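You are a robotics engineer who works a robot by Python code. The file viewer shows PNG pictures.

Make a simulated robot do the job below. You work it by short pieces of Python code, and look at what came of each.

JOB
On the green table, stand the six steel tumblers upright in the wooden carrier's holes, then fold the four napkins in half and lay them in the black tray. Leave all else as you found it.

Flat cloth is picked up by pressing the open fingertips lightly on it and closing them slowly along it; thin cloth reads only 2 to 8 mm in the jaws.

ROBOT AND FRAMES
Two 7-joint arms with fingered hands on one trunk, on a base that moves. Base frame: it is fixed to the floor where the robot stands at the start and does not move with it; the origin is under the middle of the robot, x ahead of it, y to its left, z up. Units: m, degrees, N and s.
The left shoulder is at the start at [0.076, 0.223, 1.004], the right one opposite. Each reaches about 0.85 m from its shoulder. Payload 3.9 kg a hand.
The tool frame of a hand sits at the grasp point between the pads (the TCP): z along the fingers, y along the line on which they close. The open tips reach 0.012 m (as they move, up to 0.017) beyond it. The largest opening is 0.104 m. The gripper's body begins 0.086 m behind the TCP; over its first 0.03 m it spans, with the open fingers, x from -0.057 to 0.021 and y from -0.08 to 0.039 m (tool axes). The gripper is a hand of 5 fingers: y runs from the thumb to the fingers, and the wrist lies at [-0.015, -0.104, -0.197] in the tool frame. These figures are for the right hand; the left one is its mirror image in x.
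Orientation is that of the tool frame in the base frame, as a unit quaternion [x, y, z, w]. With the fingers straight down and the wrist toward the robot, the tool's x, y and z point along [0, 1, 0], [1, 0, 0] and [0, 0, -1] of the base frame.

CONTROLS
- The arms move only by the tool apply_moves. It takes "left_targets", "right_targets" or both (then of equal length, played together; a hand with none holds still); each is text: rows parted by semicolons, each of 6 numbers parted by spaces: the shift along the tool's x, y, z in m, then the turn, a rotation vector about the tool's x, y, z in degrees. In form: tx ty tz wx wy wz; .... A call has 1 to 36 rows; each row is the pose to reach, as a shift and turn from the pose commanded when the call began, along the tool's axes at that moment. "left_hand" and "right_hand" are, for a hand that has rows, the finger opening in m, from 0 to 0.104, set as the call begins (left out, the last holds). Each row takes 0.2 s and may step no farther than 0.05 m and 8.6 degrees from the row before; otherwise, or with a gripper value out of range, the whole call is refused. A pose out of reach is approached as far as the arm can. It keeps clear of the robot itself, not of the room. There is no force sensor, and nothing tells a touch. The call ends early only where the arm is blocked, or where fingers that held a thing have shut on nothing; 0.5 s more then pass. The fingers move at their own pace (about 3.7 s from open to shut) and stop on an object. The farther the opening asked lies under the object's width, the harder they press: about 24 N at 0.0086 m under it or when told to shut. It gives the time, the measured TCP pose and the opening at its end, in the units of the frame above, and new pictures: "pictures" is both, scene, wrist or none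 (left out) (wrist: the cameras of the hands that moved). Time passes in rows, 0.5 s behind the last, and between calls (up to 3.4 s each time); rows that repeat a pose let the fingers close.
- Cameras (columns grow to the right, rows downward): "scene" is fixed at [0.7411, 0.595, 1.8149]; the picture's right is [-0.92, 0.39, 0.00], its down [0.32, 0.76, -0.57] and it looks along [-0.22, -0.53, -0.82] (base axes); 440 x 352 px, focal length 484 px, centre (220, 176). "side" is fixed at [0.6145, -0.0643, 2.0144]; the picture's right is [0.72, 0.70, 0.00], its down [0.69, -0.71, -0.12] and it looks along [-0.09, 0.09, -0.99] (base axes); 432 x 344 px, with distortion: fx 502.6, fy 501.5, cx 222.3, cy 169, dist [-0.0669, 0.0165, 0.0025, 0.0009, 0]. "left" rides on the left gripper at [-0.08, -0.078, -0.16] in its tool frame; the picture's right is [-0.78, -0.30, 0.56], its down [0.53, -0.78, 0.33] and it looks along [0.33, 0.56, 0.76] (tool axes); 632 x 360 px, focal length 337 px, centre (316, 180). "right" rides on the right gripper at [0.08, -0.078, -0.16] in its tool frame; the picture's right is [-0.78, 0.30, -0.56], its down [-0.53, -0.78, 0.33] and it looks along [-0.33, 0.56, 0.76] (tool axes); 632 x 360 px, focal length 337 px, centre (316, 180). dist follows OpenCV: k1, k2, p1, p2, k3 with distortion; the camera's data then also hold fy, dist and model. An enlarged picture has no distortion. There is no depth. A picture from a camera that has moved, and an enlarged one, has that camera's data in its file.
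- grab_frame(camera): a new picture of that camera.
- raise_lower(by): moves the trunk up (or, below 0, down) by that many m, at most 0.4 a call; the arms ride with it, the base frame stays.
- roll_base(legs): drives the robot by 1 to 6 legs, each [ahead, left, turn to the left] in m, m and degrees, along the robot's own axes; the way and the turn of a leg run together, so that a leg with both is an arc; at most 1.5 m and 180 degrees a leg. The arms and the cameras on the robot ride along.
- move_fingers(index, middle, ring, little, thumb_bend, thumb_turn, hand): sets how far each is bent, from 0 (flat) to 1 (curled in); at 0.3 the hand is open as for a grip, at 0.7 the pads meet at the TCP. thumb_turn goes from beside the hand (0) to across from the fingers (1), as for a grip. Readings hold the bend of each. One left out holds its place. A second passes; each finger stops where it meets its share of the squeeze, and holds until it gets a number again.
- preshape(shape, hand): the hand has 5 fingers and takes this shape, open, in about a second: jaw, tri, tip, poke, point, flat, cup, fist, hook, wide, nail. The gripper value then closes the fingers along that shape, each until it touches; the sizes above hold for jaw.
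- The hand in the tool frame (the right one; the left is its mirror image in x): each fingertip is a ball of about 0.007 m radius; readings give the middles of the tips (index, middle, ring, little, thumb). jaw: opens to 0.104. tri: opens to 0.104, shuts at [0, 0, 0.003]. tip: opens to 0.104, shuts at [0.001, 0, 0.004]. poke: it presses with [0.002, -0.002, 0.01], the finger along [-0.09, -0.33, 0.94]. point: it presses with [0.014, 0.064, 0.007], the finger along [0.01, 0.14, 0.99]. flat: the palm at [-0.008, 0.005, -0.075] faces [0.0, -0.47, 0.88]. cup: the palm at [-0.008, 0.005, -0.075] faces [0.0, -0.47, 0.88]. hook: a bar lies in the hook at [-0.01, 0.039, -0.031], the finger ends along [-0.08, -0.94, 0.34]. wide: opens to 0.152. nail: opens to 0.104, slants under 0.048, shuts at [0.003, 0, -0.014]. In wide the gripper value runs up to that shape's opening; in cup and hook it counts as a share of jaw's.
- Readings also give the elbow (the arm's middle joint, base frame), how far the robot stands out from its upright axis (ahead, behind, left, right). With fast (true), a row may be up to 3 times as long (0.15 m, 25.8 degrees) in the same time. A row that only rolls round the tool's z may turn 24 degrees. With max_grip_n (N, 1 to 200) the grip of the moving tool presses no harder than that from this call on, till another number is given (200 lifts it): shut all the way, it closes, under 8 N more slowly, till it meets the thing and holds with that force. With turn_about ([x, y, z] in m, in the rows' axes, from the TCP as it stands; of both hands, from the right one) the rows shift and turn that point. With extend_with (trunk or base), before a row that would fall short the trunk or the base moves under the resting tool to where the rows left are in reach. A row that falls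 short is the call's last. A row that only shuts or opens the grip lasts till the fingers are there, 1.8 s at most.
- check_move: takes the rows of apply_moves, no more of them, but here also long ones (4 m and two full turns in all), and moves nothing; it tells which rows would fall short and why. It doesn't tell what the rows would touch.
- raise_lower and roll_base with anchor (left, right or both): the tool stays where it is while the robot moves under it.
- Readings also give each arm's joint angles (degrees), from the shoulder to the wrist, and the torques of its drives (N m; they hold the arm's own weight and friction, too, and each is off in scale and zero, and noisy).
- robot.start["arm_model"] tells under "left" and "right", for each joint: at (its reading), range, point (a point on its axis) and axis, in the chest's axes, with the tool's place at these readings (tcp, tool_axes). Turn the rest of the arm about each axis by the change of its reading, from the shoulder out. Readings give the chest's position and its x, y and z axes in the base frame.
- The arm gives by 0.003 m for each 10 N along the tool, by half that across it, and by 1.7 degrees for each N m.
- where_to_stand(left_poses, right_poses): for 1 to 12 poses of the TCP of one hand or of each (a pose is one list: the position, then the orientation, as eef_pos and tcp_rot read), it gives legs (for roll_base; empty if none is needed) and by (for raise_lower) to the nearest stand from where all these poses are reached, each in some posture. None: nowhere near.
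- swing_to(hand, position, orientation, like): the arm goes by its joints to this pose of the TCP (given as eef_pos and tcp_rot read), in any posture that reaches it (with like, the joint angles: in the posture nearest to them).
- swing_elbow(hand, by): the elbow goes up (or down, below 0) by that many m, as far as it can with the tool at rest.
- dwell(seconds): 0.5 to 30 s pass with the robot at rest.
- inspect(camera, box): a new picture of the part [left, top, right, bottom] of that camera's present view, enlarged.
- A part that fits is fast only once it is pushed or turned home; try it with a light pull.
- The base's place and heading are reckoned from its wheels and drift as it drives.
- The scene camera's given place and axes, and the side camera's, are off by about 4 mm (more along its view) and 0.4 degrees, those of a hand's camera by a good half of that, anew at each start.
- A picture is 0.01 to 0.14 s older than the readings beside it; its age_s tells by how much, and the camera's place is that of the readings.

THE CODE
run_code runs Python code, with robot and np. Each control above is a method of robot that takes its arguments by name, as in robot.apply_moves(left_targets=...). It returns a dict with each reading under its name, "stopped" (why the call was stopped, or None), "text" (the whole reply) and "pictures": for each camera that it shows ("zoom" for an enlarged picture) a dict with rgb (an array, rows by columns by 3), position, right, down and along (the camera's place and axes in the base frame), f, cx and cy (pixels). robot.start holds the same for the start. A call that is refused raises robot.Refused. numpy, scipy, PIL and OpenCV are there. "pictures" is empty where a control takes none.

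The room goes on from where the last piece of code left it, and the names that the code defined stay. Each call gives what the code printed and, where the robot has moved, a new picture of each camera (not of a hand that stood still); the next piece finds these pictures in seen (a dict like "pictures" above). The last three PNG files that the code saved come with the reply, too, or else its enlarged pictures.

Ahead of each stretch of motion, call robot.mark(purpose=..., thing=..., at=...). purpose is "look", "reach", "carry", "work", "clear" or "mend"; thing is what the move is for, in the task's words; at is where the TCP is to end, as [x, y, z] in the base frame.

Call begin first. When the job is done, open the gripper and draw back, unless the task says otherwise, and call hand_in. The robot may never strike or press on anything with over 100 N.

Request:
begin()

```text
The code runs in /workdir/runs/start0.
time: 0.0
left_eef_pos: [0.4672, 0.1906, 0.9371]
left_tcp_rot: [0.707, 0.707, 0.0, 0.0]
left_gripper_width: 0.1036
left_shape: jaw
left_bend: [0.3, 0.3, 0.3, 0.3, 0.3, 0.97]
left_fingertips: [[-0.0066, 0.0575, 0.0023], [0.0112, 0.0589, 0.0043], [0.0285, 0.06, 0.0005], [0.0426, 0.0566, -0.0186], [-0.0005, -0.0595, 0.0021]]
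left_joint angles: [108.2, 54.3, -66.9, 127.8, 73.2, -98.0, 68.6]
left_joint torques: [14.46, -0.45, 6.21, -0.68, -0.52, 0.0, -0.02]
left_elbow: [0.281, 0.478, 1.03]
right_eef_pos: [0.4537, -0.2198, 0.9979]
right_tcp_rot: [0.707, 0.707, 0.001, -0.001]
right_gripper_width: 0.1036
right_shape: jaw
right_bend: [0.3, 0.3, 0.3, 0.3, 0.3, 0.97]
right_fingertips: [[0.0056, 0.0577, 0.0033], [-0.0115, 0.0593, 0.0039], [-0.0282, 0.0595, -0.0003], [-0.0428, 0.0565, -0.0192], [-0.0003, -0.0592, 0.0026]]
right_joint angles: [123.8, 59.0, -72.4, 123.9, -95.3, 97.3, -116.7]
right_joint torques: [10.49, -3.13, 5.13, -2.3, -0.9, -0.44, 0.01]
right_elbow: [0.247, -0.494, 1.075]
trunk travel left (down, up): [-0.135, 0.256]
robot x, y, heading: [0.0014, -0.001, 0.2]
stands out: [0.54, 0.44, 0.55, 0.56]
chest position: [0.039, -0.0001, 1.0129]
chest axes: [[0.9725, 0.0, -0.233], [0.0, 1.0, 0.0001], [0.233, -0.0001, 0.9725]]
at 0 s; pictures: scene, right, left, side
```

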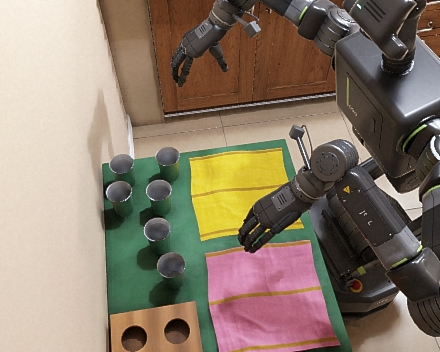

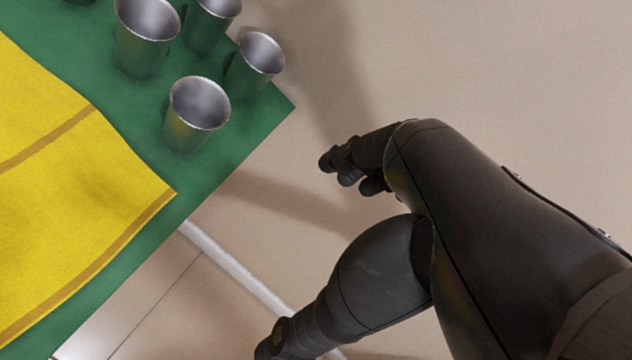

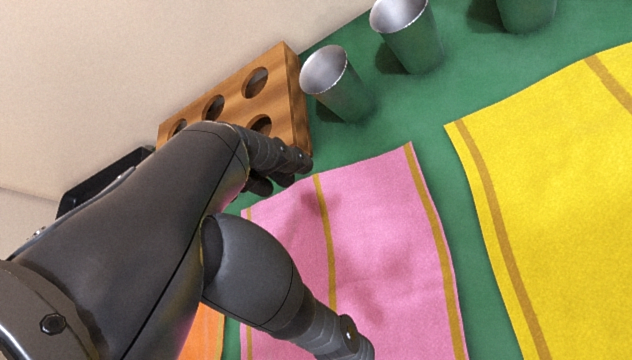

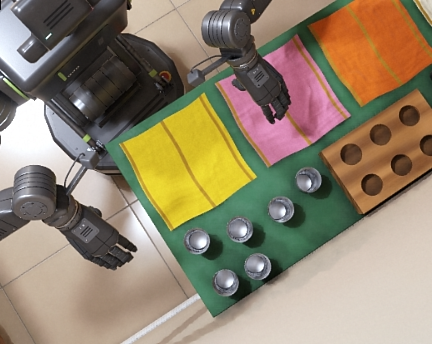

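```python
import json
print(robot.start.keys())
for k,v in robot.start.items():
    if k not in ('pictures','text'): print(k, v)
for c,p in robot.start['pictures'].items():
    print(c, {k:(v if k!='rgb' else v.shape) for k,v in p.items()})
print([m for m in dir(robot) if not m.startswith('_')])
from PIL import Image
for c in ['scene','side']:
    im=Image.fromarray(robot.start['pictures'][c]['rgb'])
    im.resize((im.width*3,im.height*3),Image.LANCZOS).save(c+'3.png')
```

```text
dict_keys(['stopped', 'text', 'time', 'left_eef_pos', 'left_tcp_rot', 'left_gripper_width', 'left_shape', 'left_bend', 'left_fingertips', 'left_joint angles', 'left_joint torques', 'left_elbow', 'right_eef_pos', 'right_tcp_rot', 'right_gripper_width', 'right_shape', 'right_bend', 'right_fingertips', 'right_joint angles', 'right_joint torques', 'right_elbow', 'trunk travel left (down, up)', 'robot x, y, heading', 'stands out', 'chest position', 'chest axes', 'pictures', 'arm_model'])
stopped None
time 0.0
left_eef_pos [0.4672, 0.1906, 0.9371]
left_tcp_rot [0.707, 0.707, 0.0, 0.0]
left_gripper_width 0.1036
left_shape jaw
left_bend [0.3, 0.3, 0.3, 0.3, 0.3, 0.97]
left_fingertips [[-0.0066, 0.0575, 0.0023], [0.0112, 0.0589, 0.0043], [0.0285, 0.06, 0.0005], [0.0426, 0.0566, -0.0186], [-0.0005, -0.0595, 0.0021]]
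left_joint angles [108.2, 54.3, -66.9, 127.8, 73.2, -98.0, 68.6]
left_joint torques [14.46, -0.45, 6.21, -0.68, -0.52, 0.0, -0.02]
left_elbow [0.281, 0.478, 1.03]
right_eef_pos [0.4537, -0.2198, 0.9979]
right_tcp_rot [0.707, 0.707, 0.001, -0.001]
right_gripper_width 0.1036
right_shape jaw
right_bend [0.3, 0.3, 0.3, 0.3, 0.3, 0.97]
right_fingertips [[0.0056, 0.0577, 0.0033], [-0.0115, 0.0593, 0.0039], [-0.0282, 0.0595, -0.0003], [-0.0428, 0.0565, -0.0192], [-0.0003, -0.0592, 0.0026]]
right_joint angles [123.8, 59.0, -72.4, 123.9, -95.3, 97.3, -116.7]
right_joint torques [10.49, -3.13, 5.13, -2.3, -0.9, -0.44, 0.01]
right_elbow [0.247, -0.494, 1.075]
trunk travel left (down, up) [-0.135, 0.256]
robot x, y, heading [0.0014, -0.001, 0.2]
stands out [0.54, 0.44, 0.55, 0.56]
chest position [0.039, -0.0001, 1.0129]
chest axes [[0.9725, 0.0, -0.233], [0.0, 1.0, 0.0001], [0.233, -0.0001, 0.9725]]
arm_model {'left': {'at': [108.25, 54.26, -66.86, 127.76, 73.24, -97.97, 68.57], 'range': [[-66.0, 170.0], [-23.0, 147.0], [-147.0, 147.0], [2.0, 144.0], [-164.0, 164.0], [-115.0, 115.0], [-172.0, 172.0]], 'point': [[0.038, 0.1537, 0.0003], [0.038, 0.2232, 0.0003], [0.0925, 0.3029, 0.0183], [0.2313, 0.4784, 0.0727], [0.2591, 0.3954, 0.1186], [0.2844, 0.2059, 0.1944], [0.3268, 0.2059, 0.1594]], 'axis': [[0.0, -1.0, 0.0001], [-0.3149, 0.0001, 0.9491], [-0.5543, -0.8117, -0.1838], [0.5923, -0.2296, -0.7723], [-0.1228, 0.9216, -0.3682], [-0.5916, -0.3659, -0.7184], [-0.7721, 0.0006, 0.6356]], 'slides': [False, False, False, False, False, False, False], 'tcp': [0.4321, 0.1908, 0.0271], 'tool_axes': [[0.0001, 1.0, -0.0008], [0.9722, 0.0001, 0.2341], [0.2341, -0.0008, -0.9722]]}, 'right': {'at': [123.82, 58.98, -72.41, 123.86, -95.27, 97.33, -116.67], 'range': [[-66.0, 170.0], [-23.0, 147.0], [-147.0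, 147.0], [2.0, 144.0], [-164.0, 164.0], [-115.0, 115.0], [-172.0, 172.0]], 'point': [[0.038, -0.1534, 0.0003], [0.038, -0.2229, 0.0003], [0.08, -0.3071, 0.0286], [0.1882, -0.4938, 0.1087], [0.2189, -0.4169, 0.1626], [0.2568, -0.2348, 0.2503], [0.2993, -0.2348, 0.2154]], 'axis': [[0.0, -1.0, 0.0001], [0.5581, -0.0001, -0.8298], [0.4276, -0.8569, 0.2877], [-0.7469, -0.1556, 0.6465], [0.1846, 0.8855, 0.4264], [-0.5676, 0.4503, -0.6893], [0.7722, 0.0008, -0.6353]], 'slides': [False, False, False, False, False, False, False], 'tcp': [0.4046, -0.2196, 0.0831], 'tool_axes': [[0.0004, 1.0, 0.0017], [0.9721, -0.0008, 0.2344], [0.2344, 0.0016, -0.9721]]}}
scene {'position': array([0.7411, 0.595 , 1.8149]), 'right': array([-0.9221,  0.3869,  0.    ]), 'down': array([ 0.3176,  0.757 , -0.5711]), 'along': array([-0.2209, -0.5266, -0.8209]), 'f': 483.6, 'cx': 220.0, 'cy': 176.0, 'age_s': 0.039, 'rgb': (352, 440, 3)}
right {'position': array([ 0.3763, -0.1392,  1.1584]), 'right': array([ 0.2955, -0.778 ,  0.5545]), 'down': array([-0.7775, -0.5331, -0.3336]), 'along': array([ 0.5552, -0.3326, -0.7624]), 'f': 336.9, 'cx': 316.0, 'cy': 180.0, 'age_s': 0.015, 'rgb': (360, 632, 3)}
left {'position': array([0.3898, 0.1104, 1.0967]), 'right': array([-0.2966, -0.7759, -0.5567]), 'down': array([-0.777 ,  0.535 , -0.3316]), 'along': array([ 0.5552,  0.3342, -0.7616]), 'f': 336.9, 'cx': 316.0, 'cy': 180.0, 'age_s': 0.018, 'rgb': (360, 632, 3)}
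side {'position': array([ 0.6145, -0.0643,  2.0144]), 'right': array([0.7182, 0.6958, 0.    ]), 'down': array([ 0.6906, -0.7128, -0.1224]), 'along': array([-0.0852,  0.0879, -0.9925]), 'f': 502.6, 'cx': 222.3, 'cy': 169.0, 'fy': 501.5, 'dist': array([-0.0669,  0.0165,  0.0025,  0.0009,  0.    ]), 'model': 'radial', 'age_s': 0.034, 'rgb': (344, 432, 3)}
['Refused', 'start']
at 0 s; pictures: scene3.png, side3.png
```

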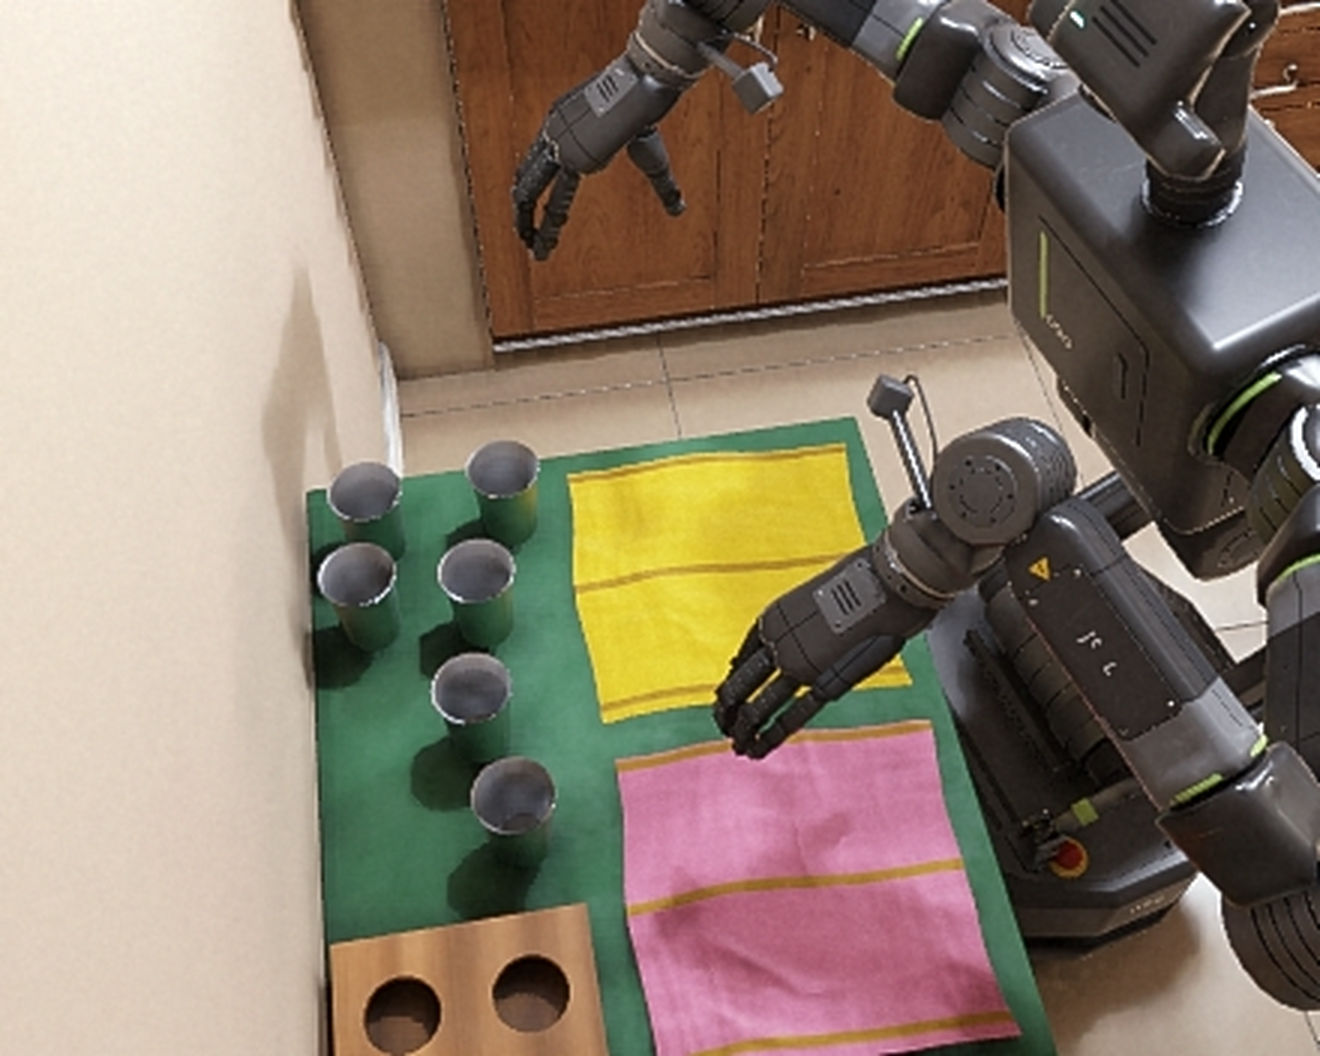

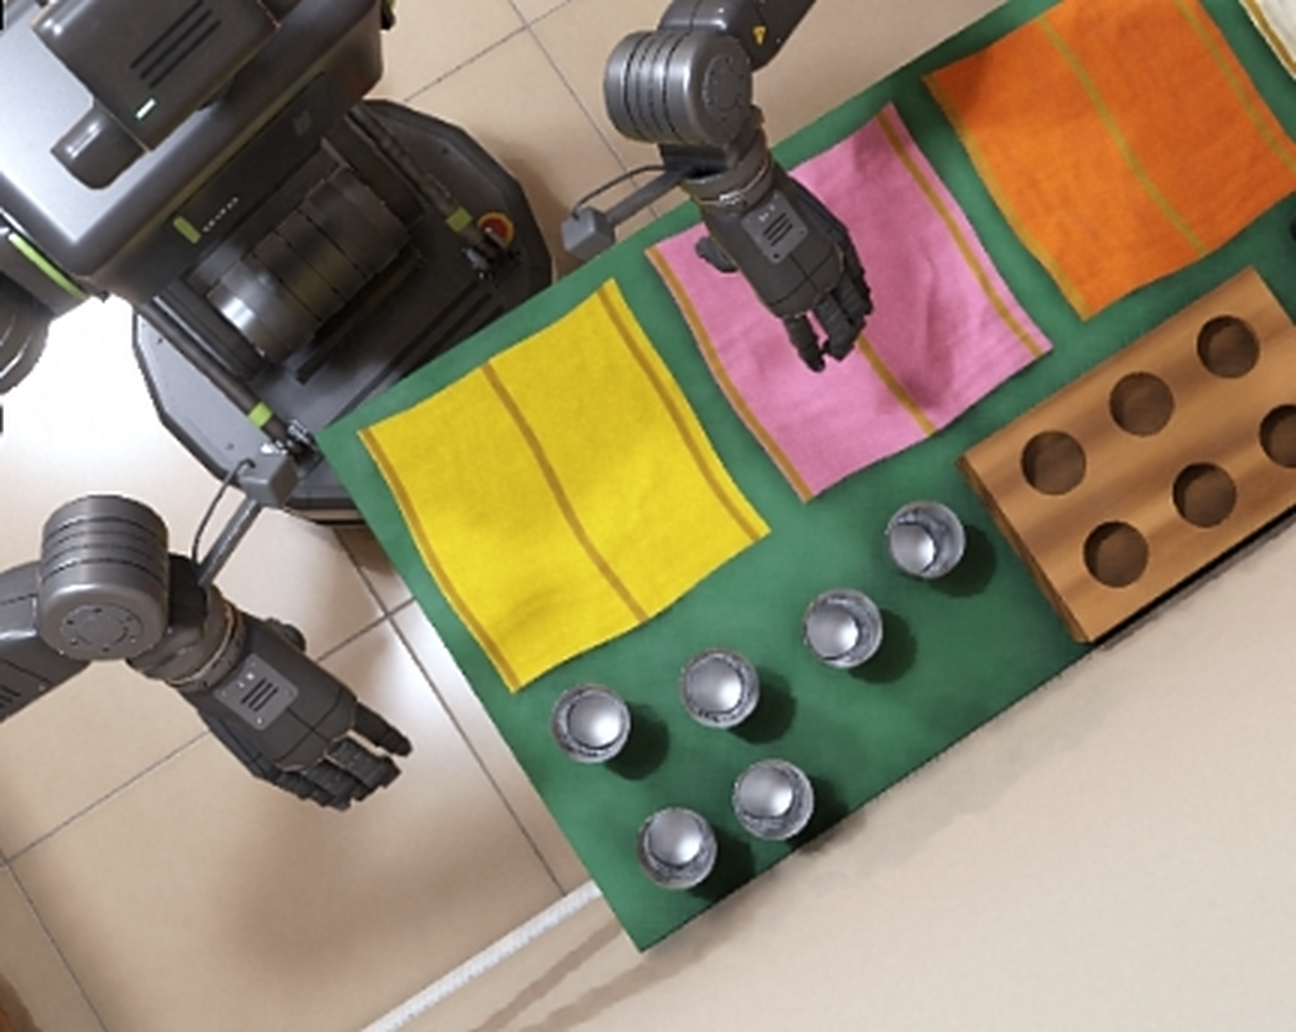

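```python
import cv2
from scipy.spatial.transform import Rotation as Rot
from scipy.optimize import least_squares
from PIL import Image, ImageDraw
np.set_printoptions(precision=4,suppress=True,linewidth=160)
def ray(p,u,v):
    fx=p['f']; fy=p.get('fy',fx)
    if 'dist' in p and p['dist'] is not None and np.any(p['dist']):
        K=np.array([[fx,0,p['cx']],[0,fy,p['cy']],[0,0,1.]])
        x,y=cv2.undistortPoints(np.array([[[u,v]]],float),K,np.array(p['dist'],float))[0,0]
    else:
        x=(u-p['cx'])/fx; y=(v-p['cy'])/fy
    d=np.array(p['along'])+x*np.array(p['right'])+y*np.array(p['down'])
    return np.array(p['position'],float), d/np.linalg.norm(d)
def onz(p,u,v,z):
    o,d=ray(p,u,v); return o+d*(z-o[2])/d[2]
def proj(p,P):
    P=np.atleast_2d(P)-np.array(p['position'])
    x=P@np.array(p['right']); y=P@np.array(p['down']); z=P@np.array(p['along'])
    x=x/z;y=y/z
    fx=p['f']; fy=p.get('fy',fx)
    if 'dist' in p and p['dist'] is not None and np.any(p['dist']):
        k1,k2,p1,p2,k3=p['dist']; r2=x*x+y*y
        rad=1+k1*r2+k2*r2*r2+k3*r2**3
        x,y=x*rad+2*p1*x*y+p2*(r2+2*x*x), y*rad+p1*(r2+2*y*y)+2*p2*x*y
    return np.stack([x*fx+p['cx'],y*fy+p['cy']],-1)
def tri(obs):
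    A=np.zeros((3,3));b=np.zeros(3);rs=[]
    for p,u,v in obs:
        o,d=ray(p,u,v);M=np.eye(3)-np.outer(d,d);A+=M;b+=M@o;rs.append((o,M))
    X=np.linalg.solve(A,b)
    return X,[round(float(np.linalg.norm(M@(X-o))),4) for o,M in rs]
def zoom(cam,box,name=None):
    r=robot.inspect(camera=cam,box=list(box)); p=r['pictures']['zoom']
    if name: Image.fromarray(p['rgb']).save(name)
    return p
S0=robot.start['pictures']
z1=zoom('side',[170,150,340,310],'z1.png')
z2=zoom('scene',[85,130,215,300],'z2.png')
z3=zoom('side',[305,70,432,225],'z3.png')
for z in (z1,z2,z3): print({k:(v if k!='rgb' else v.shape) for k,v in z.items()})
```

```text
{'position': array([ 0.6145, -0.0643,  2.0144]), 'right': array([0.7182, 0.6958, 0.    ]), 'down': array([ 0.6906, -0.7128, -0.1224]), 'along': array([-0.0852,  0.0879, -0.9925]), 'f': 1069.3, 'cx': 145.9, 'cy': 40.6, 'age_s': 0.034, 'rgb': (343, 432, 3)}
{'position': array([0.7411, 0.595 , 1.8149]), 'right': array([-0.9221,  0.3869,  0.    ]), 'down': array([ 0.3176,  0.757 , -0.5711]), 'along': array([-0.2209, -0.5266, -0.8209]), 'f': 1001.2, 'cx': 364.9, 'cy': 95.2, 'age_s': 0.039, 'rgb': (352, 440, 3)}
{'position': array([ 0.6145, -0.0643,  2.0144]), 'right': array([0.7182, 0.6958, 0.    ]), 'down': array([ 0.6906, -0.7128, -0.1224]), 'along': array([-0.0852,  0.0879, -0.9925]), 'f': 1095.4, 'cx': -63.6, 'cy': 219.8, 'age_s': 0.034, 'rgb': (343, 432, 3)}
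at 0 s; pictures: z1.png, z2.png, z3.png
```

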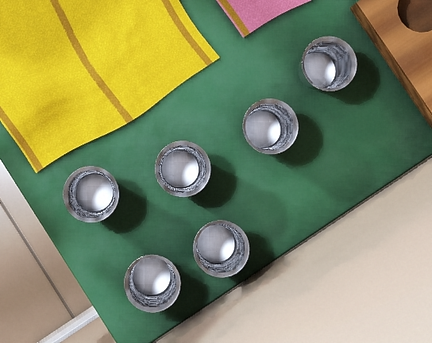

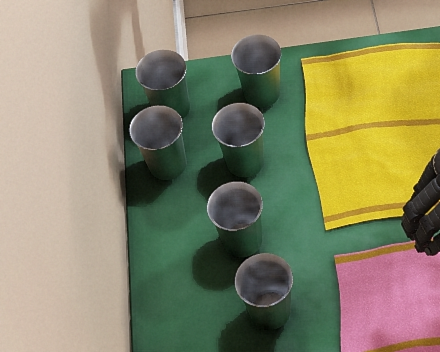

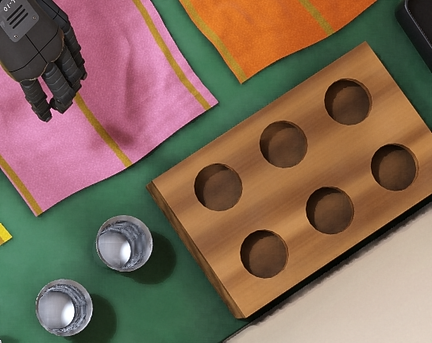

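```python
sc,sd,L0,R0=S0['scene'],S0['side'],S0['left'],S0['right']
def t3(a): return ((a[0]+.5)/3-.5,(a[1]+.5)/3-.5)
print('table far right', tri([(sc,*t3((307,492))),(sd,*t3((641,951))),(R0,296,108)]))
print('table near right', tri([(sc,*t3((855,418))),(sd,*t3((314,433)))]))
print('yellow far right', tri([(sc,*t3((569,475))),(sd,*t3((514,692))),(R0,177,193)]))
print('yellow far left', tri([(sc,*t3((604,722))),(sd,*t3((770,531))),(L0,444,126)]))
print('yellow near right', tri([(sc,*t3((845,444))),(sd,*t3((358,432)))]))
print('yellow near left', tri([(sc,*t3((912,685))),(sd,*t3((612,279)))]))
print('pink far right', tri([(sc,*t3((616,760))),(sd,*t3((807,501))),(L0,411,142)]))
print('pink near right', tri([(sc,*t3((931,721))),(sd,*t3((646,251)))]))
print('pink near left', tri([(sc,*t3((1020,1035))),(sd,*t3((891,102)))]))
print('carrier near right top', tri([(sc,*t3((586,904))),(sd,*t3((964,455))),(L0,282,41)]))
print('carrier far right top', tri([(sc,*t3((330,944))),(sd,*t3((1092,640))),(L0,282,41)]))
print('carrier near right top', tri([(sc,*t3((586,904))),(sd,*t3((964,455)))]))
cups_px=[((91,194),(256,53)),((183,168),(238,124)),((270,126),(234,205)),((329,63),(263,278)),((153,283),(161,70)),((221,248),(156,128))]
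for a,b in cups_px: print(tri([(z1,*a),(z2,*b)]))
```

```text
table far right (array([ 0.7389, -0.2264,  0.7838]), [0.0035, 0.0024, 0.0022])
table near right (array([ 0.2514, -0.1146,  0.7799]), [0.001, 0.001])
yellow far right (array([ 0.522 , -0.1494,  0.7908]), [0.0047, 0.0026, 0.0024])
yellow far left (array([0.5802, 0.0914, 0.7886]), [0.0023, 0.0035, 0.0035])
yellow near right (array([ 0.2774, -0.0879,  0.7849]), [0.0024, 0.0024])
yellow near left (array([0.3379, 0.1523, 0.7829]), [0.0018, 0.0018])
pink far right (array([0.5842, 0.1278, 0.7928]), [0.0023, 0.0031, 0.0021])
pink near right (array([0.3421, 0.1887, 0.7882]), [0.0023, 0.0023])
pink near left (array([0.4022, 0.4275, 0.7913]), [0.0005, 0.0005])
carrier near right top (array([0.6612, 0.2159, 0.9002]), [0.0454, 0.0111, 0.05])
carrier far right top (array([0.8228, 0.1985, 0.8273]), [0.0032, 0.0028, 0.0039])
carrier near right top (array([0.6504, 0.2367, 0.8271]), [0.0023, 0.0023])
(array([ 0.585 , -0.1205,  0.8665]), [0.0034, 0.0034])
(array([ 0.6366, -0.0328,  0.8667]), [0.003, 0.003])
(array([0.6732, 0.0641, 0.8666]), [0.0024, 0.0024])
(array([0.6726, 0.1572, 0.869 ]), [0.0021, 0.0021])
(array([ 0.6965, -0.1414,  0.865 ]), [0.0039, 0.0039])
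(array([ 0.7237, -0.0655,  0.864 ]), [0.0031, 0.0031])
at 0 s; pictures: none, as the robot has not moved
```

```python
def mosaic(cam,box,k=5,name=None):
    # stitched enlargement of box, as one pinhole picture
    W,H={'scene':(440,352),'side':(432,344),'left':(632,360),'right':(632,360)}[cam]
    tw,th=W/k,H/k
    l,t,r,b=box
    nx=int(np.ceil((r-l)/(tw*0.85))); ny=int(np.ceil((b-t)/(th*0.85)))
    tiles=[]
    for i in range(nx):
        for j in range(ny):
            cx_=l+(i+.5)*(r-l)/nx; cy_=t+(j+.5)*(b-t)/ny
            x0=min(max(cx_-tw/2,0),W-tw); y0=min(max(cy_-th/2,0),H-th)
            tiles.append(zoom(cam,[int(x0),int(y0),int(x0+tw),int(y0+th)]))
    f=float(np.median([p['f'] for p in tiles]))
    ext=[]
    for p in tiles:
        h,w=p['rgb'].shape[:2]; s=f/p['f']
        ext.append([(0-p['cx'])*s,(0-p['cy'])*s,(w-p['cx'])*s,(h-p['cy'])*s])
    ext=np.array(ext); x0,y0=np.floor(ext[:,:2].min(0)); x1,y1=np.ceil(ext[:,2:].max(0))
    OW,OH=int(x1-x0),int(y1-y0); acc=np.zeros((OH,OW,3)); ws=np.zeros((OH,OW))
    for p in tiles:
        h,w=p['rgb'].shape[:2]; s=f/p['f']
        M=np.array([[s,0,-p['cx']*s-x0],[0,s,-p['cy']*s-y0]])
        wy=np.minimum(np.arange(h),np.arange(h)[::-1]); wx=np.minimum(np.arange(w),np.arange(w)[::-1])
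        wt=np.outer(wy,wx).astype(np.float32)**2
        im=cv2.warpAffine(p['rgb'].astype(np.float32),M,(OW,OH),flags=cv2.INTER_LINEAR,borderMode=cv2.BORDER_REPLICATE); wt=cv2.warpAffine(wt,M,(OW,OH))
        acc+=im*wt[...,None]; ws+=wt
    out=(acc/np.maximum(ws,1e-6)[...,None]).clip(0,255).astype(np.uint8)
    q={k_:tiles[0][k_] for k_ in ('position','right','down','along')}; q.update(f=f,cx=-x0,cy=-y0,rgb=out)
    if name: Image.fromarray(out).save(name)
    return q
mside=mosaic('side',[175,70,432,320],k=5,name='mside.png')
mscene=mosaic('scene',[90,135,230,352],k=5,name='mscene.png')
mright=mosaic('right',[90,0,320,210],k=4,name='mright.png')
print(mside['rgb'].shape,mscene['rgb'].shape,mright['rgb'].shape)
```

```text
(1346, 1341, 3) (1126, 791, 3) (880, 1092, 3)
at 0 s; pictures: mside.png, mscene.png, mright.png
```

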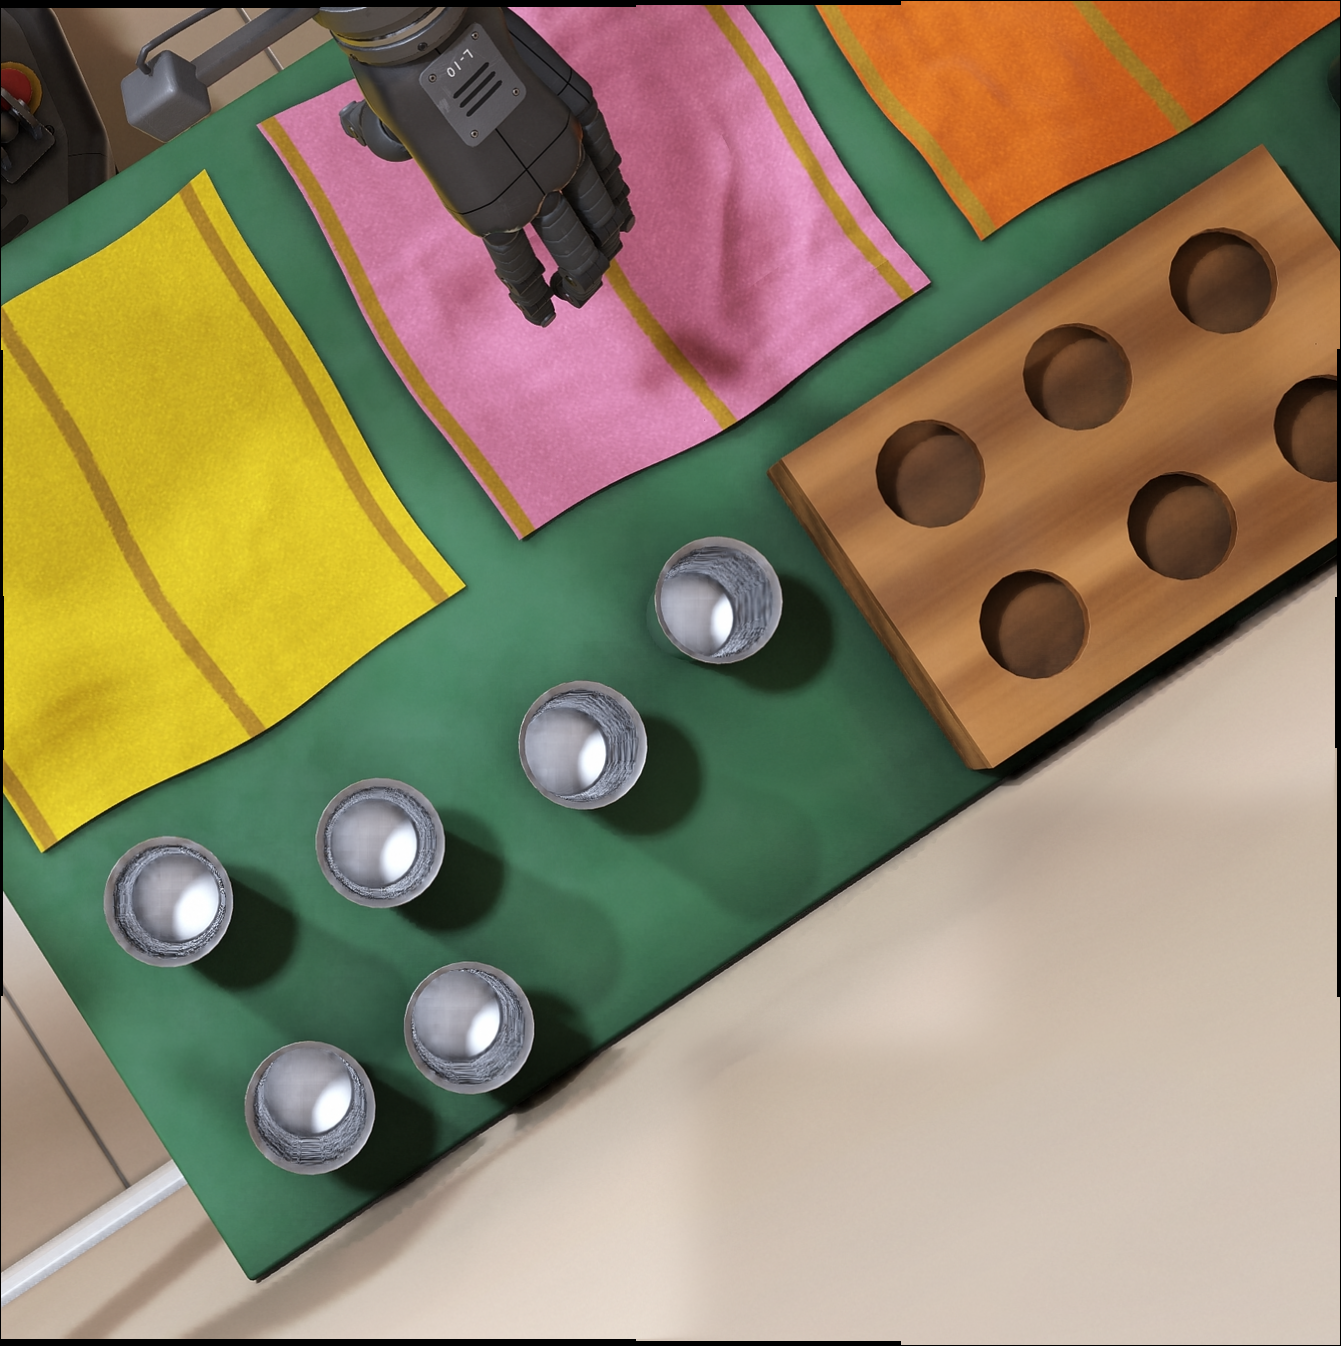

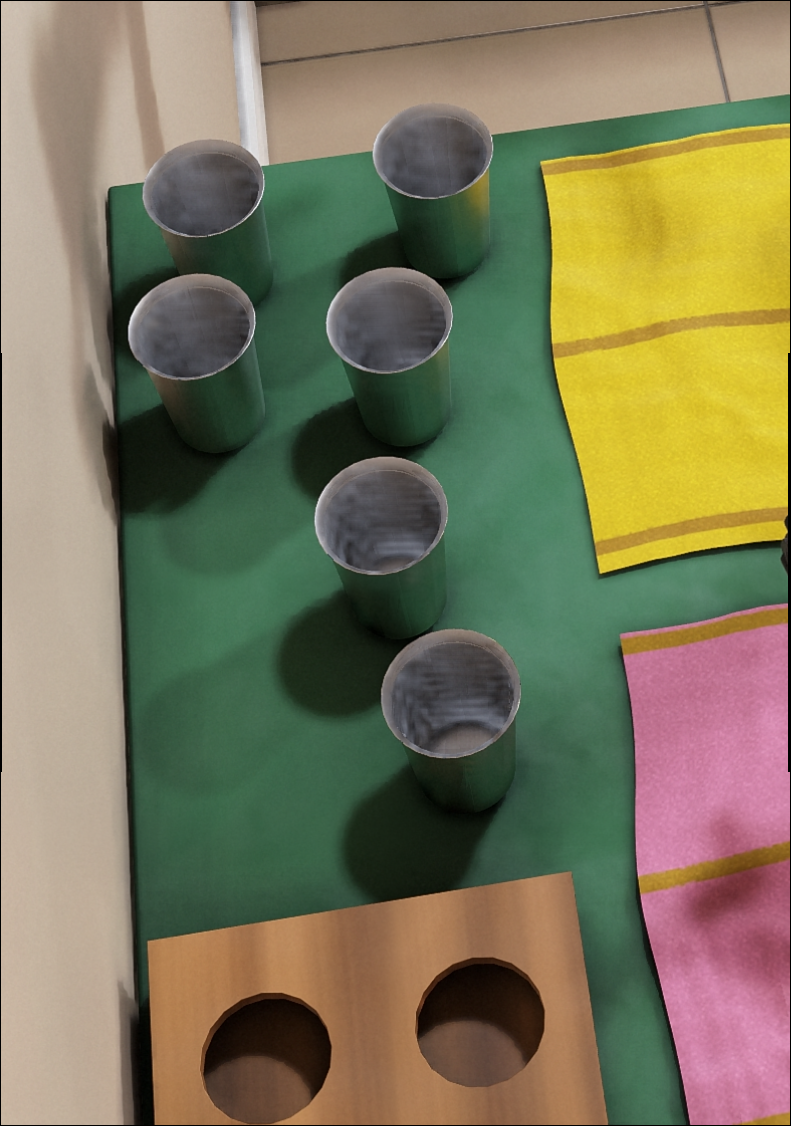

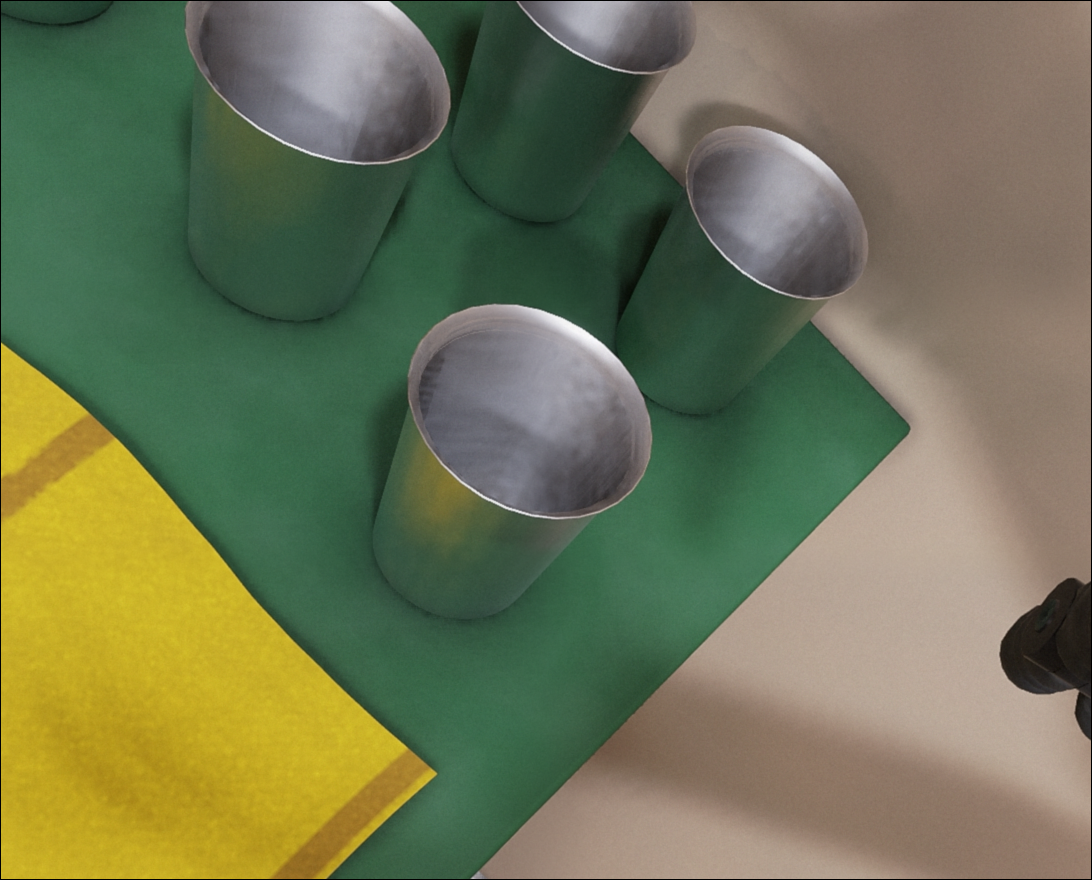

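```python
mleft=mosaic('left',[140,0,480,200],k=4,name='mleft.png')
mleft2=mosaic('left',[30,110,260,360],k=3,name='mleft2.png')
mside2=mosaic('side',[280,0,432,140],k=5,name='mside2.png')
print(mleft['rgb'].shape,mleft2['rgb'].shape,mside2['rgb'].shape)
```

```text
(844, 1540, 3) (807, 922, 3) (753, 846, 3)
at 0 s; pictures: mleft.png, mleft2.png, mside2.png
```

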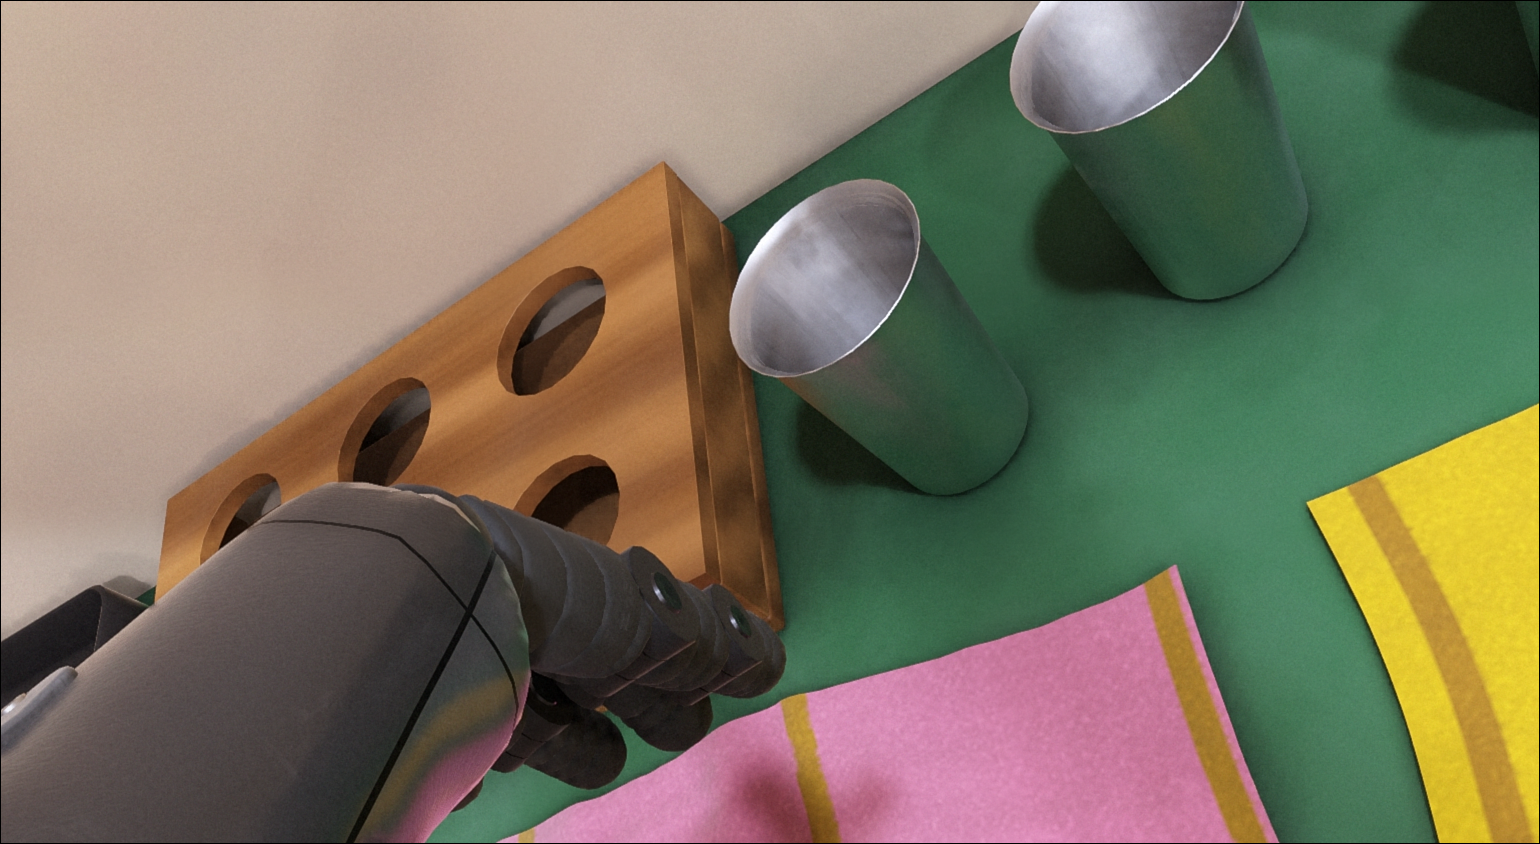

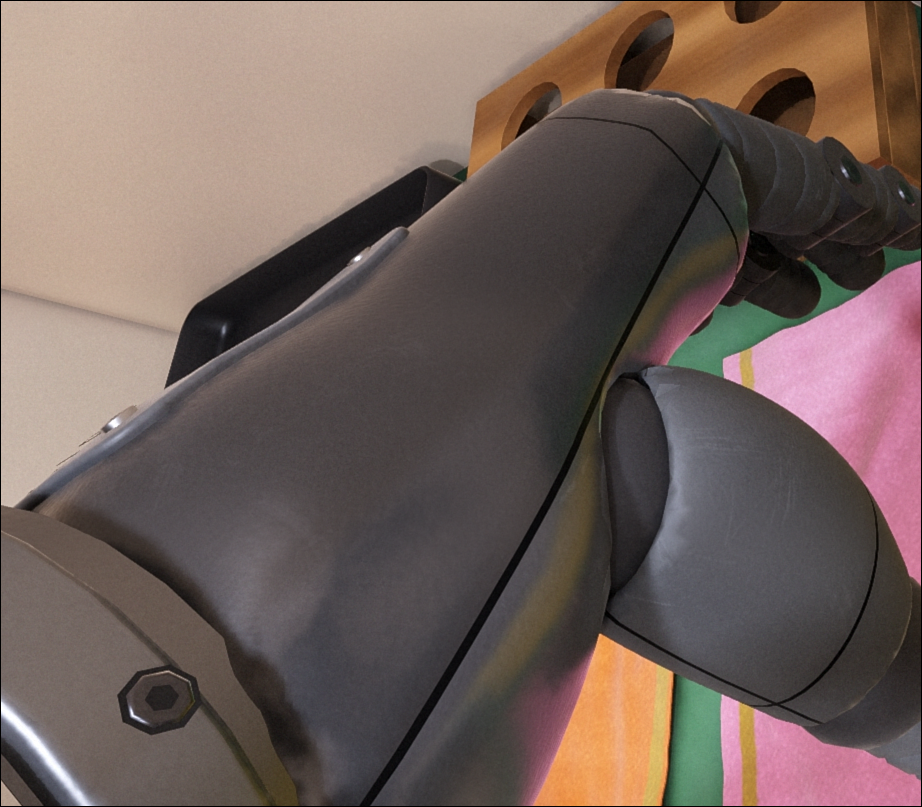

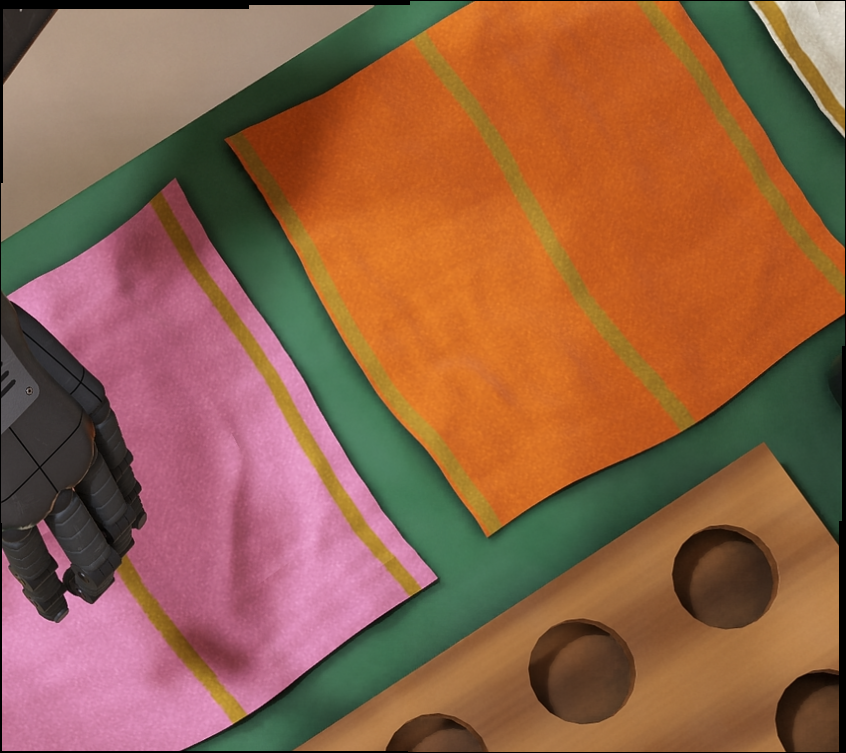

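```python
pics={'sd':mside,'sc':mscene,'R':mright,'L':mleft,'sd2':mside2,'L2':mleft2}
camof={'sd':0,'sd2':0,'sc':1,'R':2,'L':3,'L2':3}
sig=[(0.004,0.4),(0.004,0.4),(0.0023,0.23),(0.0023,0.23)]
def adj(p,d):
    q=dict(p); R=Rot.from_rotvec(d[3:6]).as_matrix()
    q['position']=np.array(p['position'])+d[:3]
    for k in ('right','down','along'): q[k]=R@np.array(p[k])
    return q
pts={'yFR':{'sd':(42,852),'sc':(541,161),'R':(437,773)},
'yFL':{'sd':(466,586),'sc':(600,574),'L':(1307,502)},
'pFR':{'sd':(521,540),'sc':(621,633),'L':(1176,565)},
'pFL':{'sd':(931,283),'L2':(723,358)},
'cFR':{'sd':(993,768),'sc':(148,941),'L':(664,161)},
'cNR':{'sd':(783,457),'sc':(571,871)},
'tFR':{'sd':(252,1281),'sc':(108,187),'R':(912,429)}}
circ={'A':{'sd':(168.5,901.5),'sc':(433,150.5),'R':(530,411)},'B':{'sd':(380.5,843),'sc':(389.5,320),'R':None},'C':{'sd':(583,745),'sc':(381.5,515.5),'L':None},
'D':{'sd':(718.5,600),'sc':(451,693),'L':(824,278)},'E':{'sd':(310,1107.5),'sc':(203.5,188),'R':(777,212.5)},'F':{'sd':(469,1027.5),'sc':(192,326),'R':None},
'n1':{'sd':(930,473),'sc':(480,1021.5)},'f1':{'sd':(1034,623.5),'sc':(266.5,1058),'L':(551,330)}}
allp={**pts,**{k:{c:u for c,u in v.items() if u} for k,v in circ.items()}}
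names=list(allp)
X0=np.array([tri([(pics[c],*uv) for c,uv in allp[n].items()])[0] for n in names])
def res(x):
    D=x[:24].reshape(4,6); X=x[24:].reshape(-1,3); r=[]
    for i in range(4):
        r+=list(D[i,:3]/sig[i][0])+list(np.degrees(D[i,3:])/sig[i][1])
    for n,P in zip(names,X):
        for c,uv in allp[n].items():
            s=1.0 if (n in pts or c in('sd','sc')) else 4
            r+=list((proj(adj(pics[c],D[camof[c]]),P)[0]-uv)/s)
    zc=X[[names.index(k) for k in 'ABCDEF'],2]; r+=list((zc-zc.mean())/0.0002)
    zc=X[[names.index(k) for k in ('cFR','cNR','n1','f1')],2]; r+=list((zc-zc.mean())/0.0002)
    return np.array(r)
s=least_squares(res,np.r_[np.zeros(24),X0.ravel()],x_scale=1e-3)
Dc=s.x[:24].reshape(4,6); XP=dict(zip(names,s.x[24:].reshape(-1,3)))
print(s.cost); print(np.c_[Dc[:,:3],np.degrees(Dc[:,3:])])
for n in names: print(n,XP[n],{c:np.round(proj(adj(pics[c],Dc[camof[c]]),XP[n])[0]-uv,1).tolist() for c,uv in allp[n].items()})
```

```text
7.680468447109497
[[-0.0004  0.0015 -0.0019 -0.0082 -0.0411 -0.1574]
 [ 0.0006  0.0032  0.001  -0.0439 -0.2872  0.2026]
 [-0.0001  0.0003 -0.0012  0.1614  0.1077  0.0382]
 [ 0.0001 -0.0019  0.0015 -0.0834 -0.1584 -0.1098]]
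yFR [ 0.5252 -0.15    0.7836] {'sd': [-0.1, 0.2], 'sc': [-0.1, -0.1], 'R': [-0.2, 0.0]}
yFL [0.5854 0.0917 0.7838] {'sd': [0.8, -0.0], 'sc': [-0.1, -0.4], 'L': [0.2, 0.2]}
pFR [0.5886 0.1266 0.7883] {'sd': [-0.9, -0.7], 'sc': [-0.6, 0.5], 'L': [-0.1, -0.2]}
pFL [0.6487 0.3668 0.7867] {'sd': [0.0, -0.1], 'L2': [0.1, -0.1]}
cFR [0.8282 0.1981 0.8245] {'sd': [-0.2, -0.5], 'sc': [-0.3, -0.1], 'L': [-0.1, -0.2]}
cNR [0.6539 0.2386 0.8246] {'sd': [-0.7, 1.1], 'sc': [0.6, 1.0]}
tFR [ 0.7437 -0.2268  0.7788] {'sd': [-0.2, 0.4], 'sc': [0.2, -0.1], 'R': [-0.3, -0.2]}
A [ 0.5888 -0.1197  0.8623] {'sd': [0.3, -0.3], 'sc': [0.2, -0.1], 'R': [4.1, 0.4]}
B [ 0.6407 -0.0326  0.8623] {'sd': [0.0, -0.1], 'sc': [-0.1, -0.1]}
C [0.6772 0.0654 0.8623] {'sd': [-0.1, -0.2], 'sc': [-0.2, -0.0]}
D [0.6767 0.1587 0.8623] {'sd': [-0.1, 0.3], 'sc': [0.1, 0.1], 'L': [-0.7, 1.1]}
E [ 0.7004 -0.1416  0.8623] {'sd': [0.3, -0.2], 'sc': [0.0, -0.1], 'R': [1.7, 1.9]}
F [ 0.7279 -0.0653  0.8623] {'sd': [-0.2, -0.0], 'sc': [-0.1, 0.2]}
n1 [0.711  0.2832 0.8246] {'sd': [0.6, 0.3], 'sc': [0.5, -0.3]}
f1 [0.7963 0.2636 0.8245] {'sd': [0.4, -0.1], 'sc': [0.0, -0.4], 'L': [-0.7, 1.2]}
at 0 s; pictures: none, as the robot has not moved
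```

```python
A_={c:adj(pics[c],Dc[camof[c]]) for c in pics}
sdA=adj(sd,Dc[0]); scA=adj(sc,Dc[1])
ZT=0.780
holes={k:onz(A_['sd'],*uv,0.8246) for k,uv in {'n1':(930,473),'n2':(1077.5,376.5),'n3':(1223,280.5),'f1':(1034,623.5),'f2':(1182,525)}.items()}
holes['f3']=holes['f2']+holes['n3']-holes['n2']
print(holes)
print('hole dia',np.linalg.norm(onz(A_['sd'],979.5,623.5,.8246)-onz(A_['sd'],1089,623.5,.8246)))
print('rim dia',np.linalg.norm(onz(A_['sd'],316,843,.8623)-onz(A_['sd'],445,843,.8623)))
cNL=onz(A_['sd'],1263,144,.8246); print('cNL',cNL,'cFL',onz(A_['L'],168,500,.8246))
e1=onz(A_['sd'],252,1281,ZT); e2=onz(A_['sd'],1000,775,ZT); print(e1,e2,np.degrees(np.arctan2(*(e2-e1)[:2])))
e3=onz(sdA,*t3((314,433)),ZT); e4=onz(A_['sd2'],372,7,ZT); print(e3,e4,np.degrees(np.arctan2(*(e4-e3)[:2])))
print('carrier dir',np.degrees(np.arctan2(*(cNL-XP['cNR'])[:2])))
# overlay tumbler profile
im=Image.fromarray(mleft['rgb']); dr=ImageDraw.Draw(im)
def circle(c,r,n=60):
    a=np.linspace(0,2*np.pi,n); return np.c_[c[0]+r*np.cos(a),c[1]+r*np.sin(a),np.full(n,c[2])]
def drawc(dr,p,c,r,col):
    dr.line([tuple(x) for x in proj(p,circle(c,r))],fill=col,width=1)
for k in 'CD':
    c=XP[k].copy(); drawc(dr,A_['L'],c,0.0298,'red'); c[2]=ZT; drawc(dr,A_['L'],c,0.0215,'red'); c[2]=0.85; drawc(dr,A_['L'],c,0.027,'yellow')
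for k in holes: drawc(dr,A_['L'],holes[k],0.026,'cyan')
im.save('o.png')
im=Image.fromarray(mright['rgb']); dr=ImageDraw.Draw(im)
for k in 'ABEF':
    c=XP[k].copy(); drawc(dr,A_['R'],c,0.0298,'red'); c[2]=ZT; drawc(dr,A_['R'],c,0.0215,'red'); c[2]=0.85; drawc(dr,A_['R'],c,0.027,'yellow')
im.save('o2.png')
```

```text
{'n1': array([0.7106, 0.2831, 0.8246]), 'n2': array([0.7305, 0.3685, 0.8246]), 'n3': array([0.7501, 0.4539, 0.8246]), 'f1': array([0.7961, 0.2634, 0.8246]), 'f2': array([0.8158, 0.349 , 0.8246]), 'f3': array([0.8354, 0.4344, 0.8246])}
hole dia 0.052894413099363026
rim dia 0.05967439374084406
cNL [0.7188 0.5195 0.8246] cFL [0.8938 0.4798 0.8246]
[ 0.7435 -0.2264  0.78  ] [0.8413 0.2075 0.78  ] 12.702631905200125
[ 0.2535 -0.1124  0.78  ] [0.4143 0.5758 0.78  ] 13.15379021048442
carrier dir 12.995750654998163
at 0 s; pictures: o.png, o2.png
```

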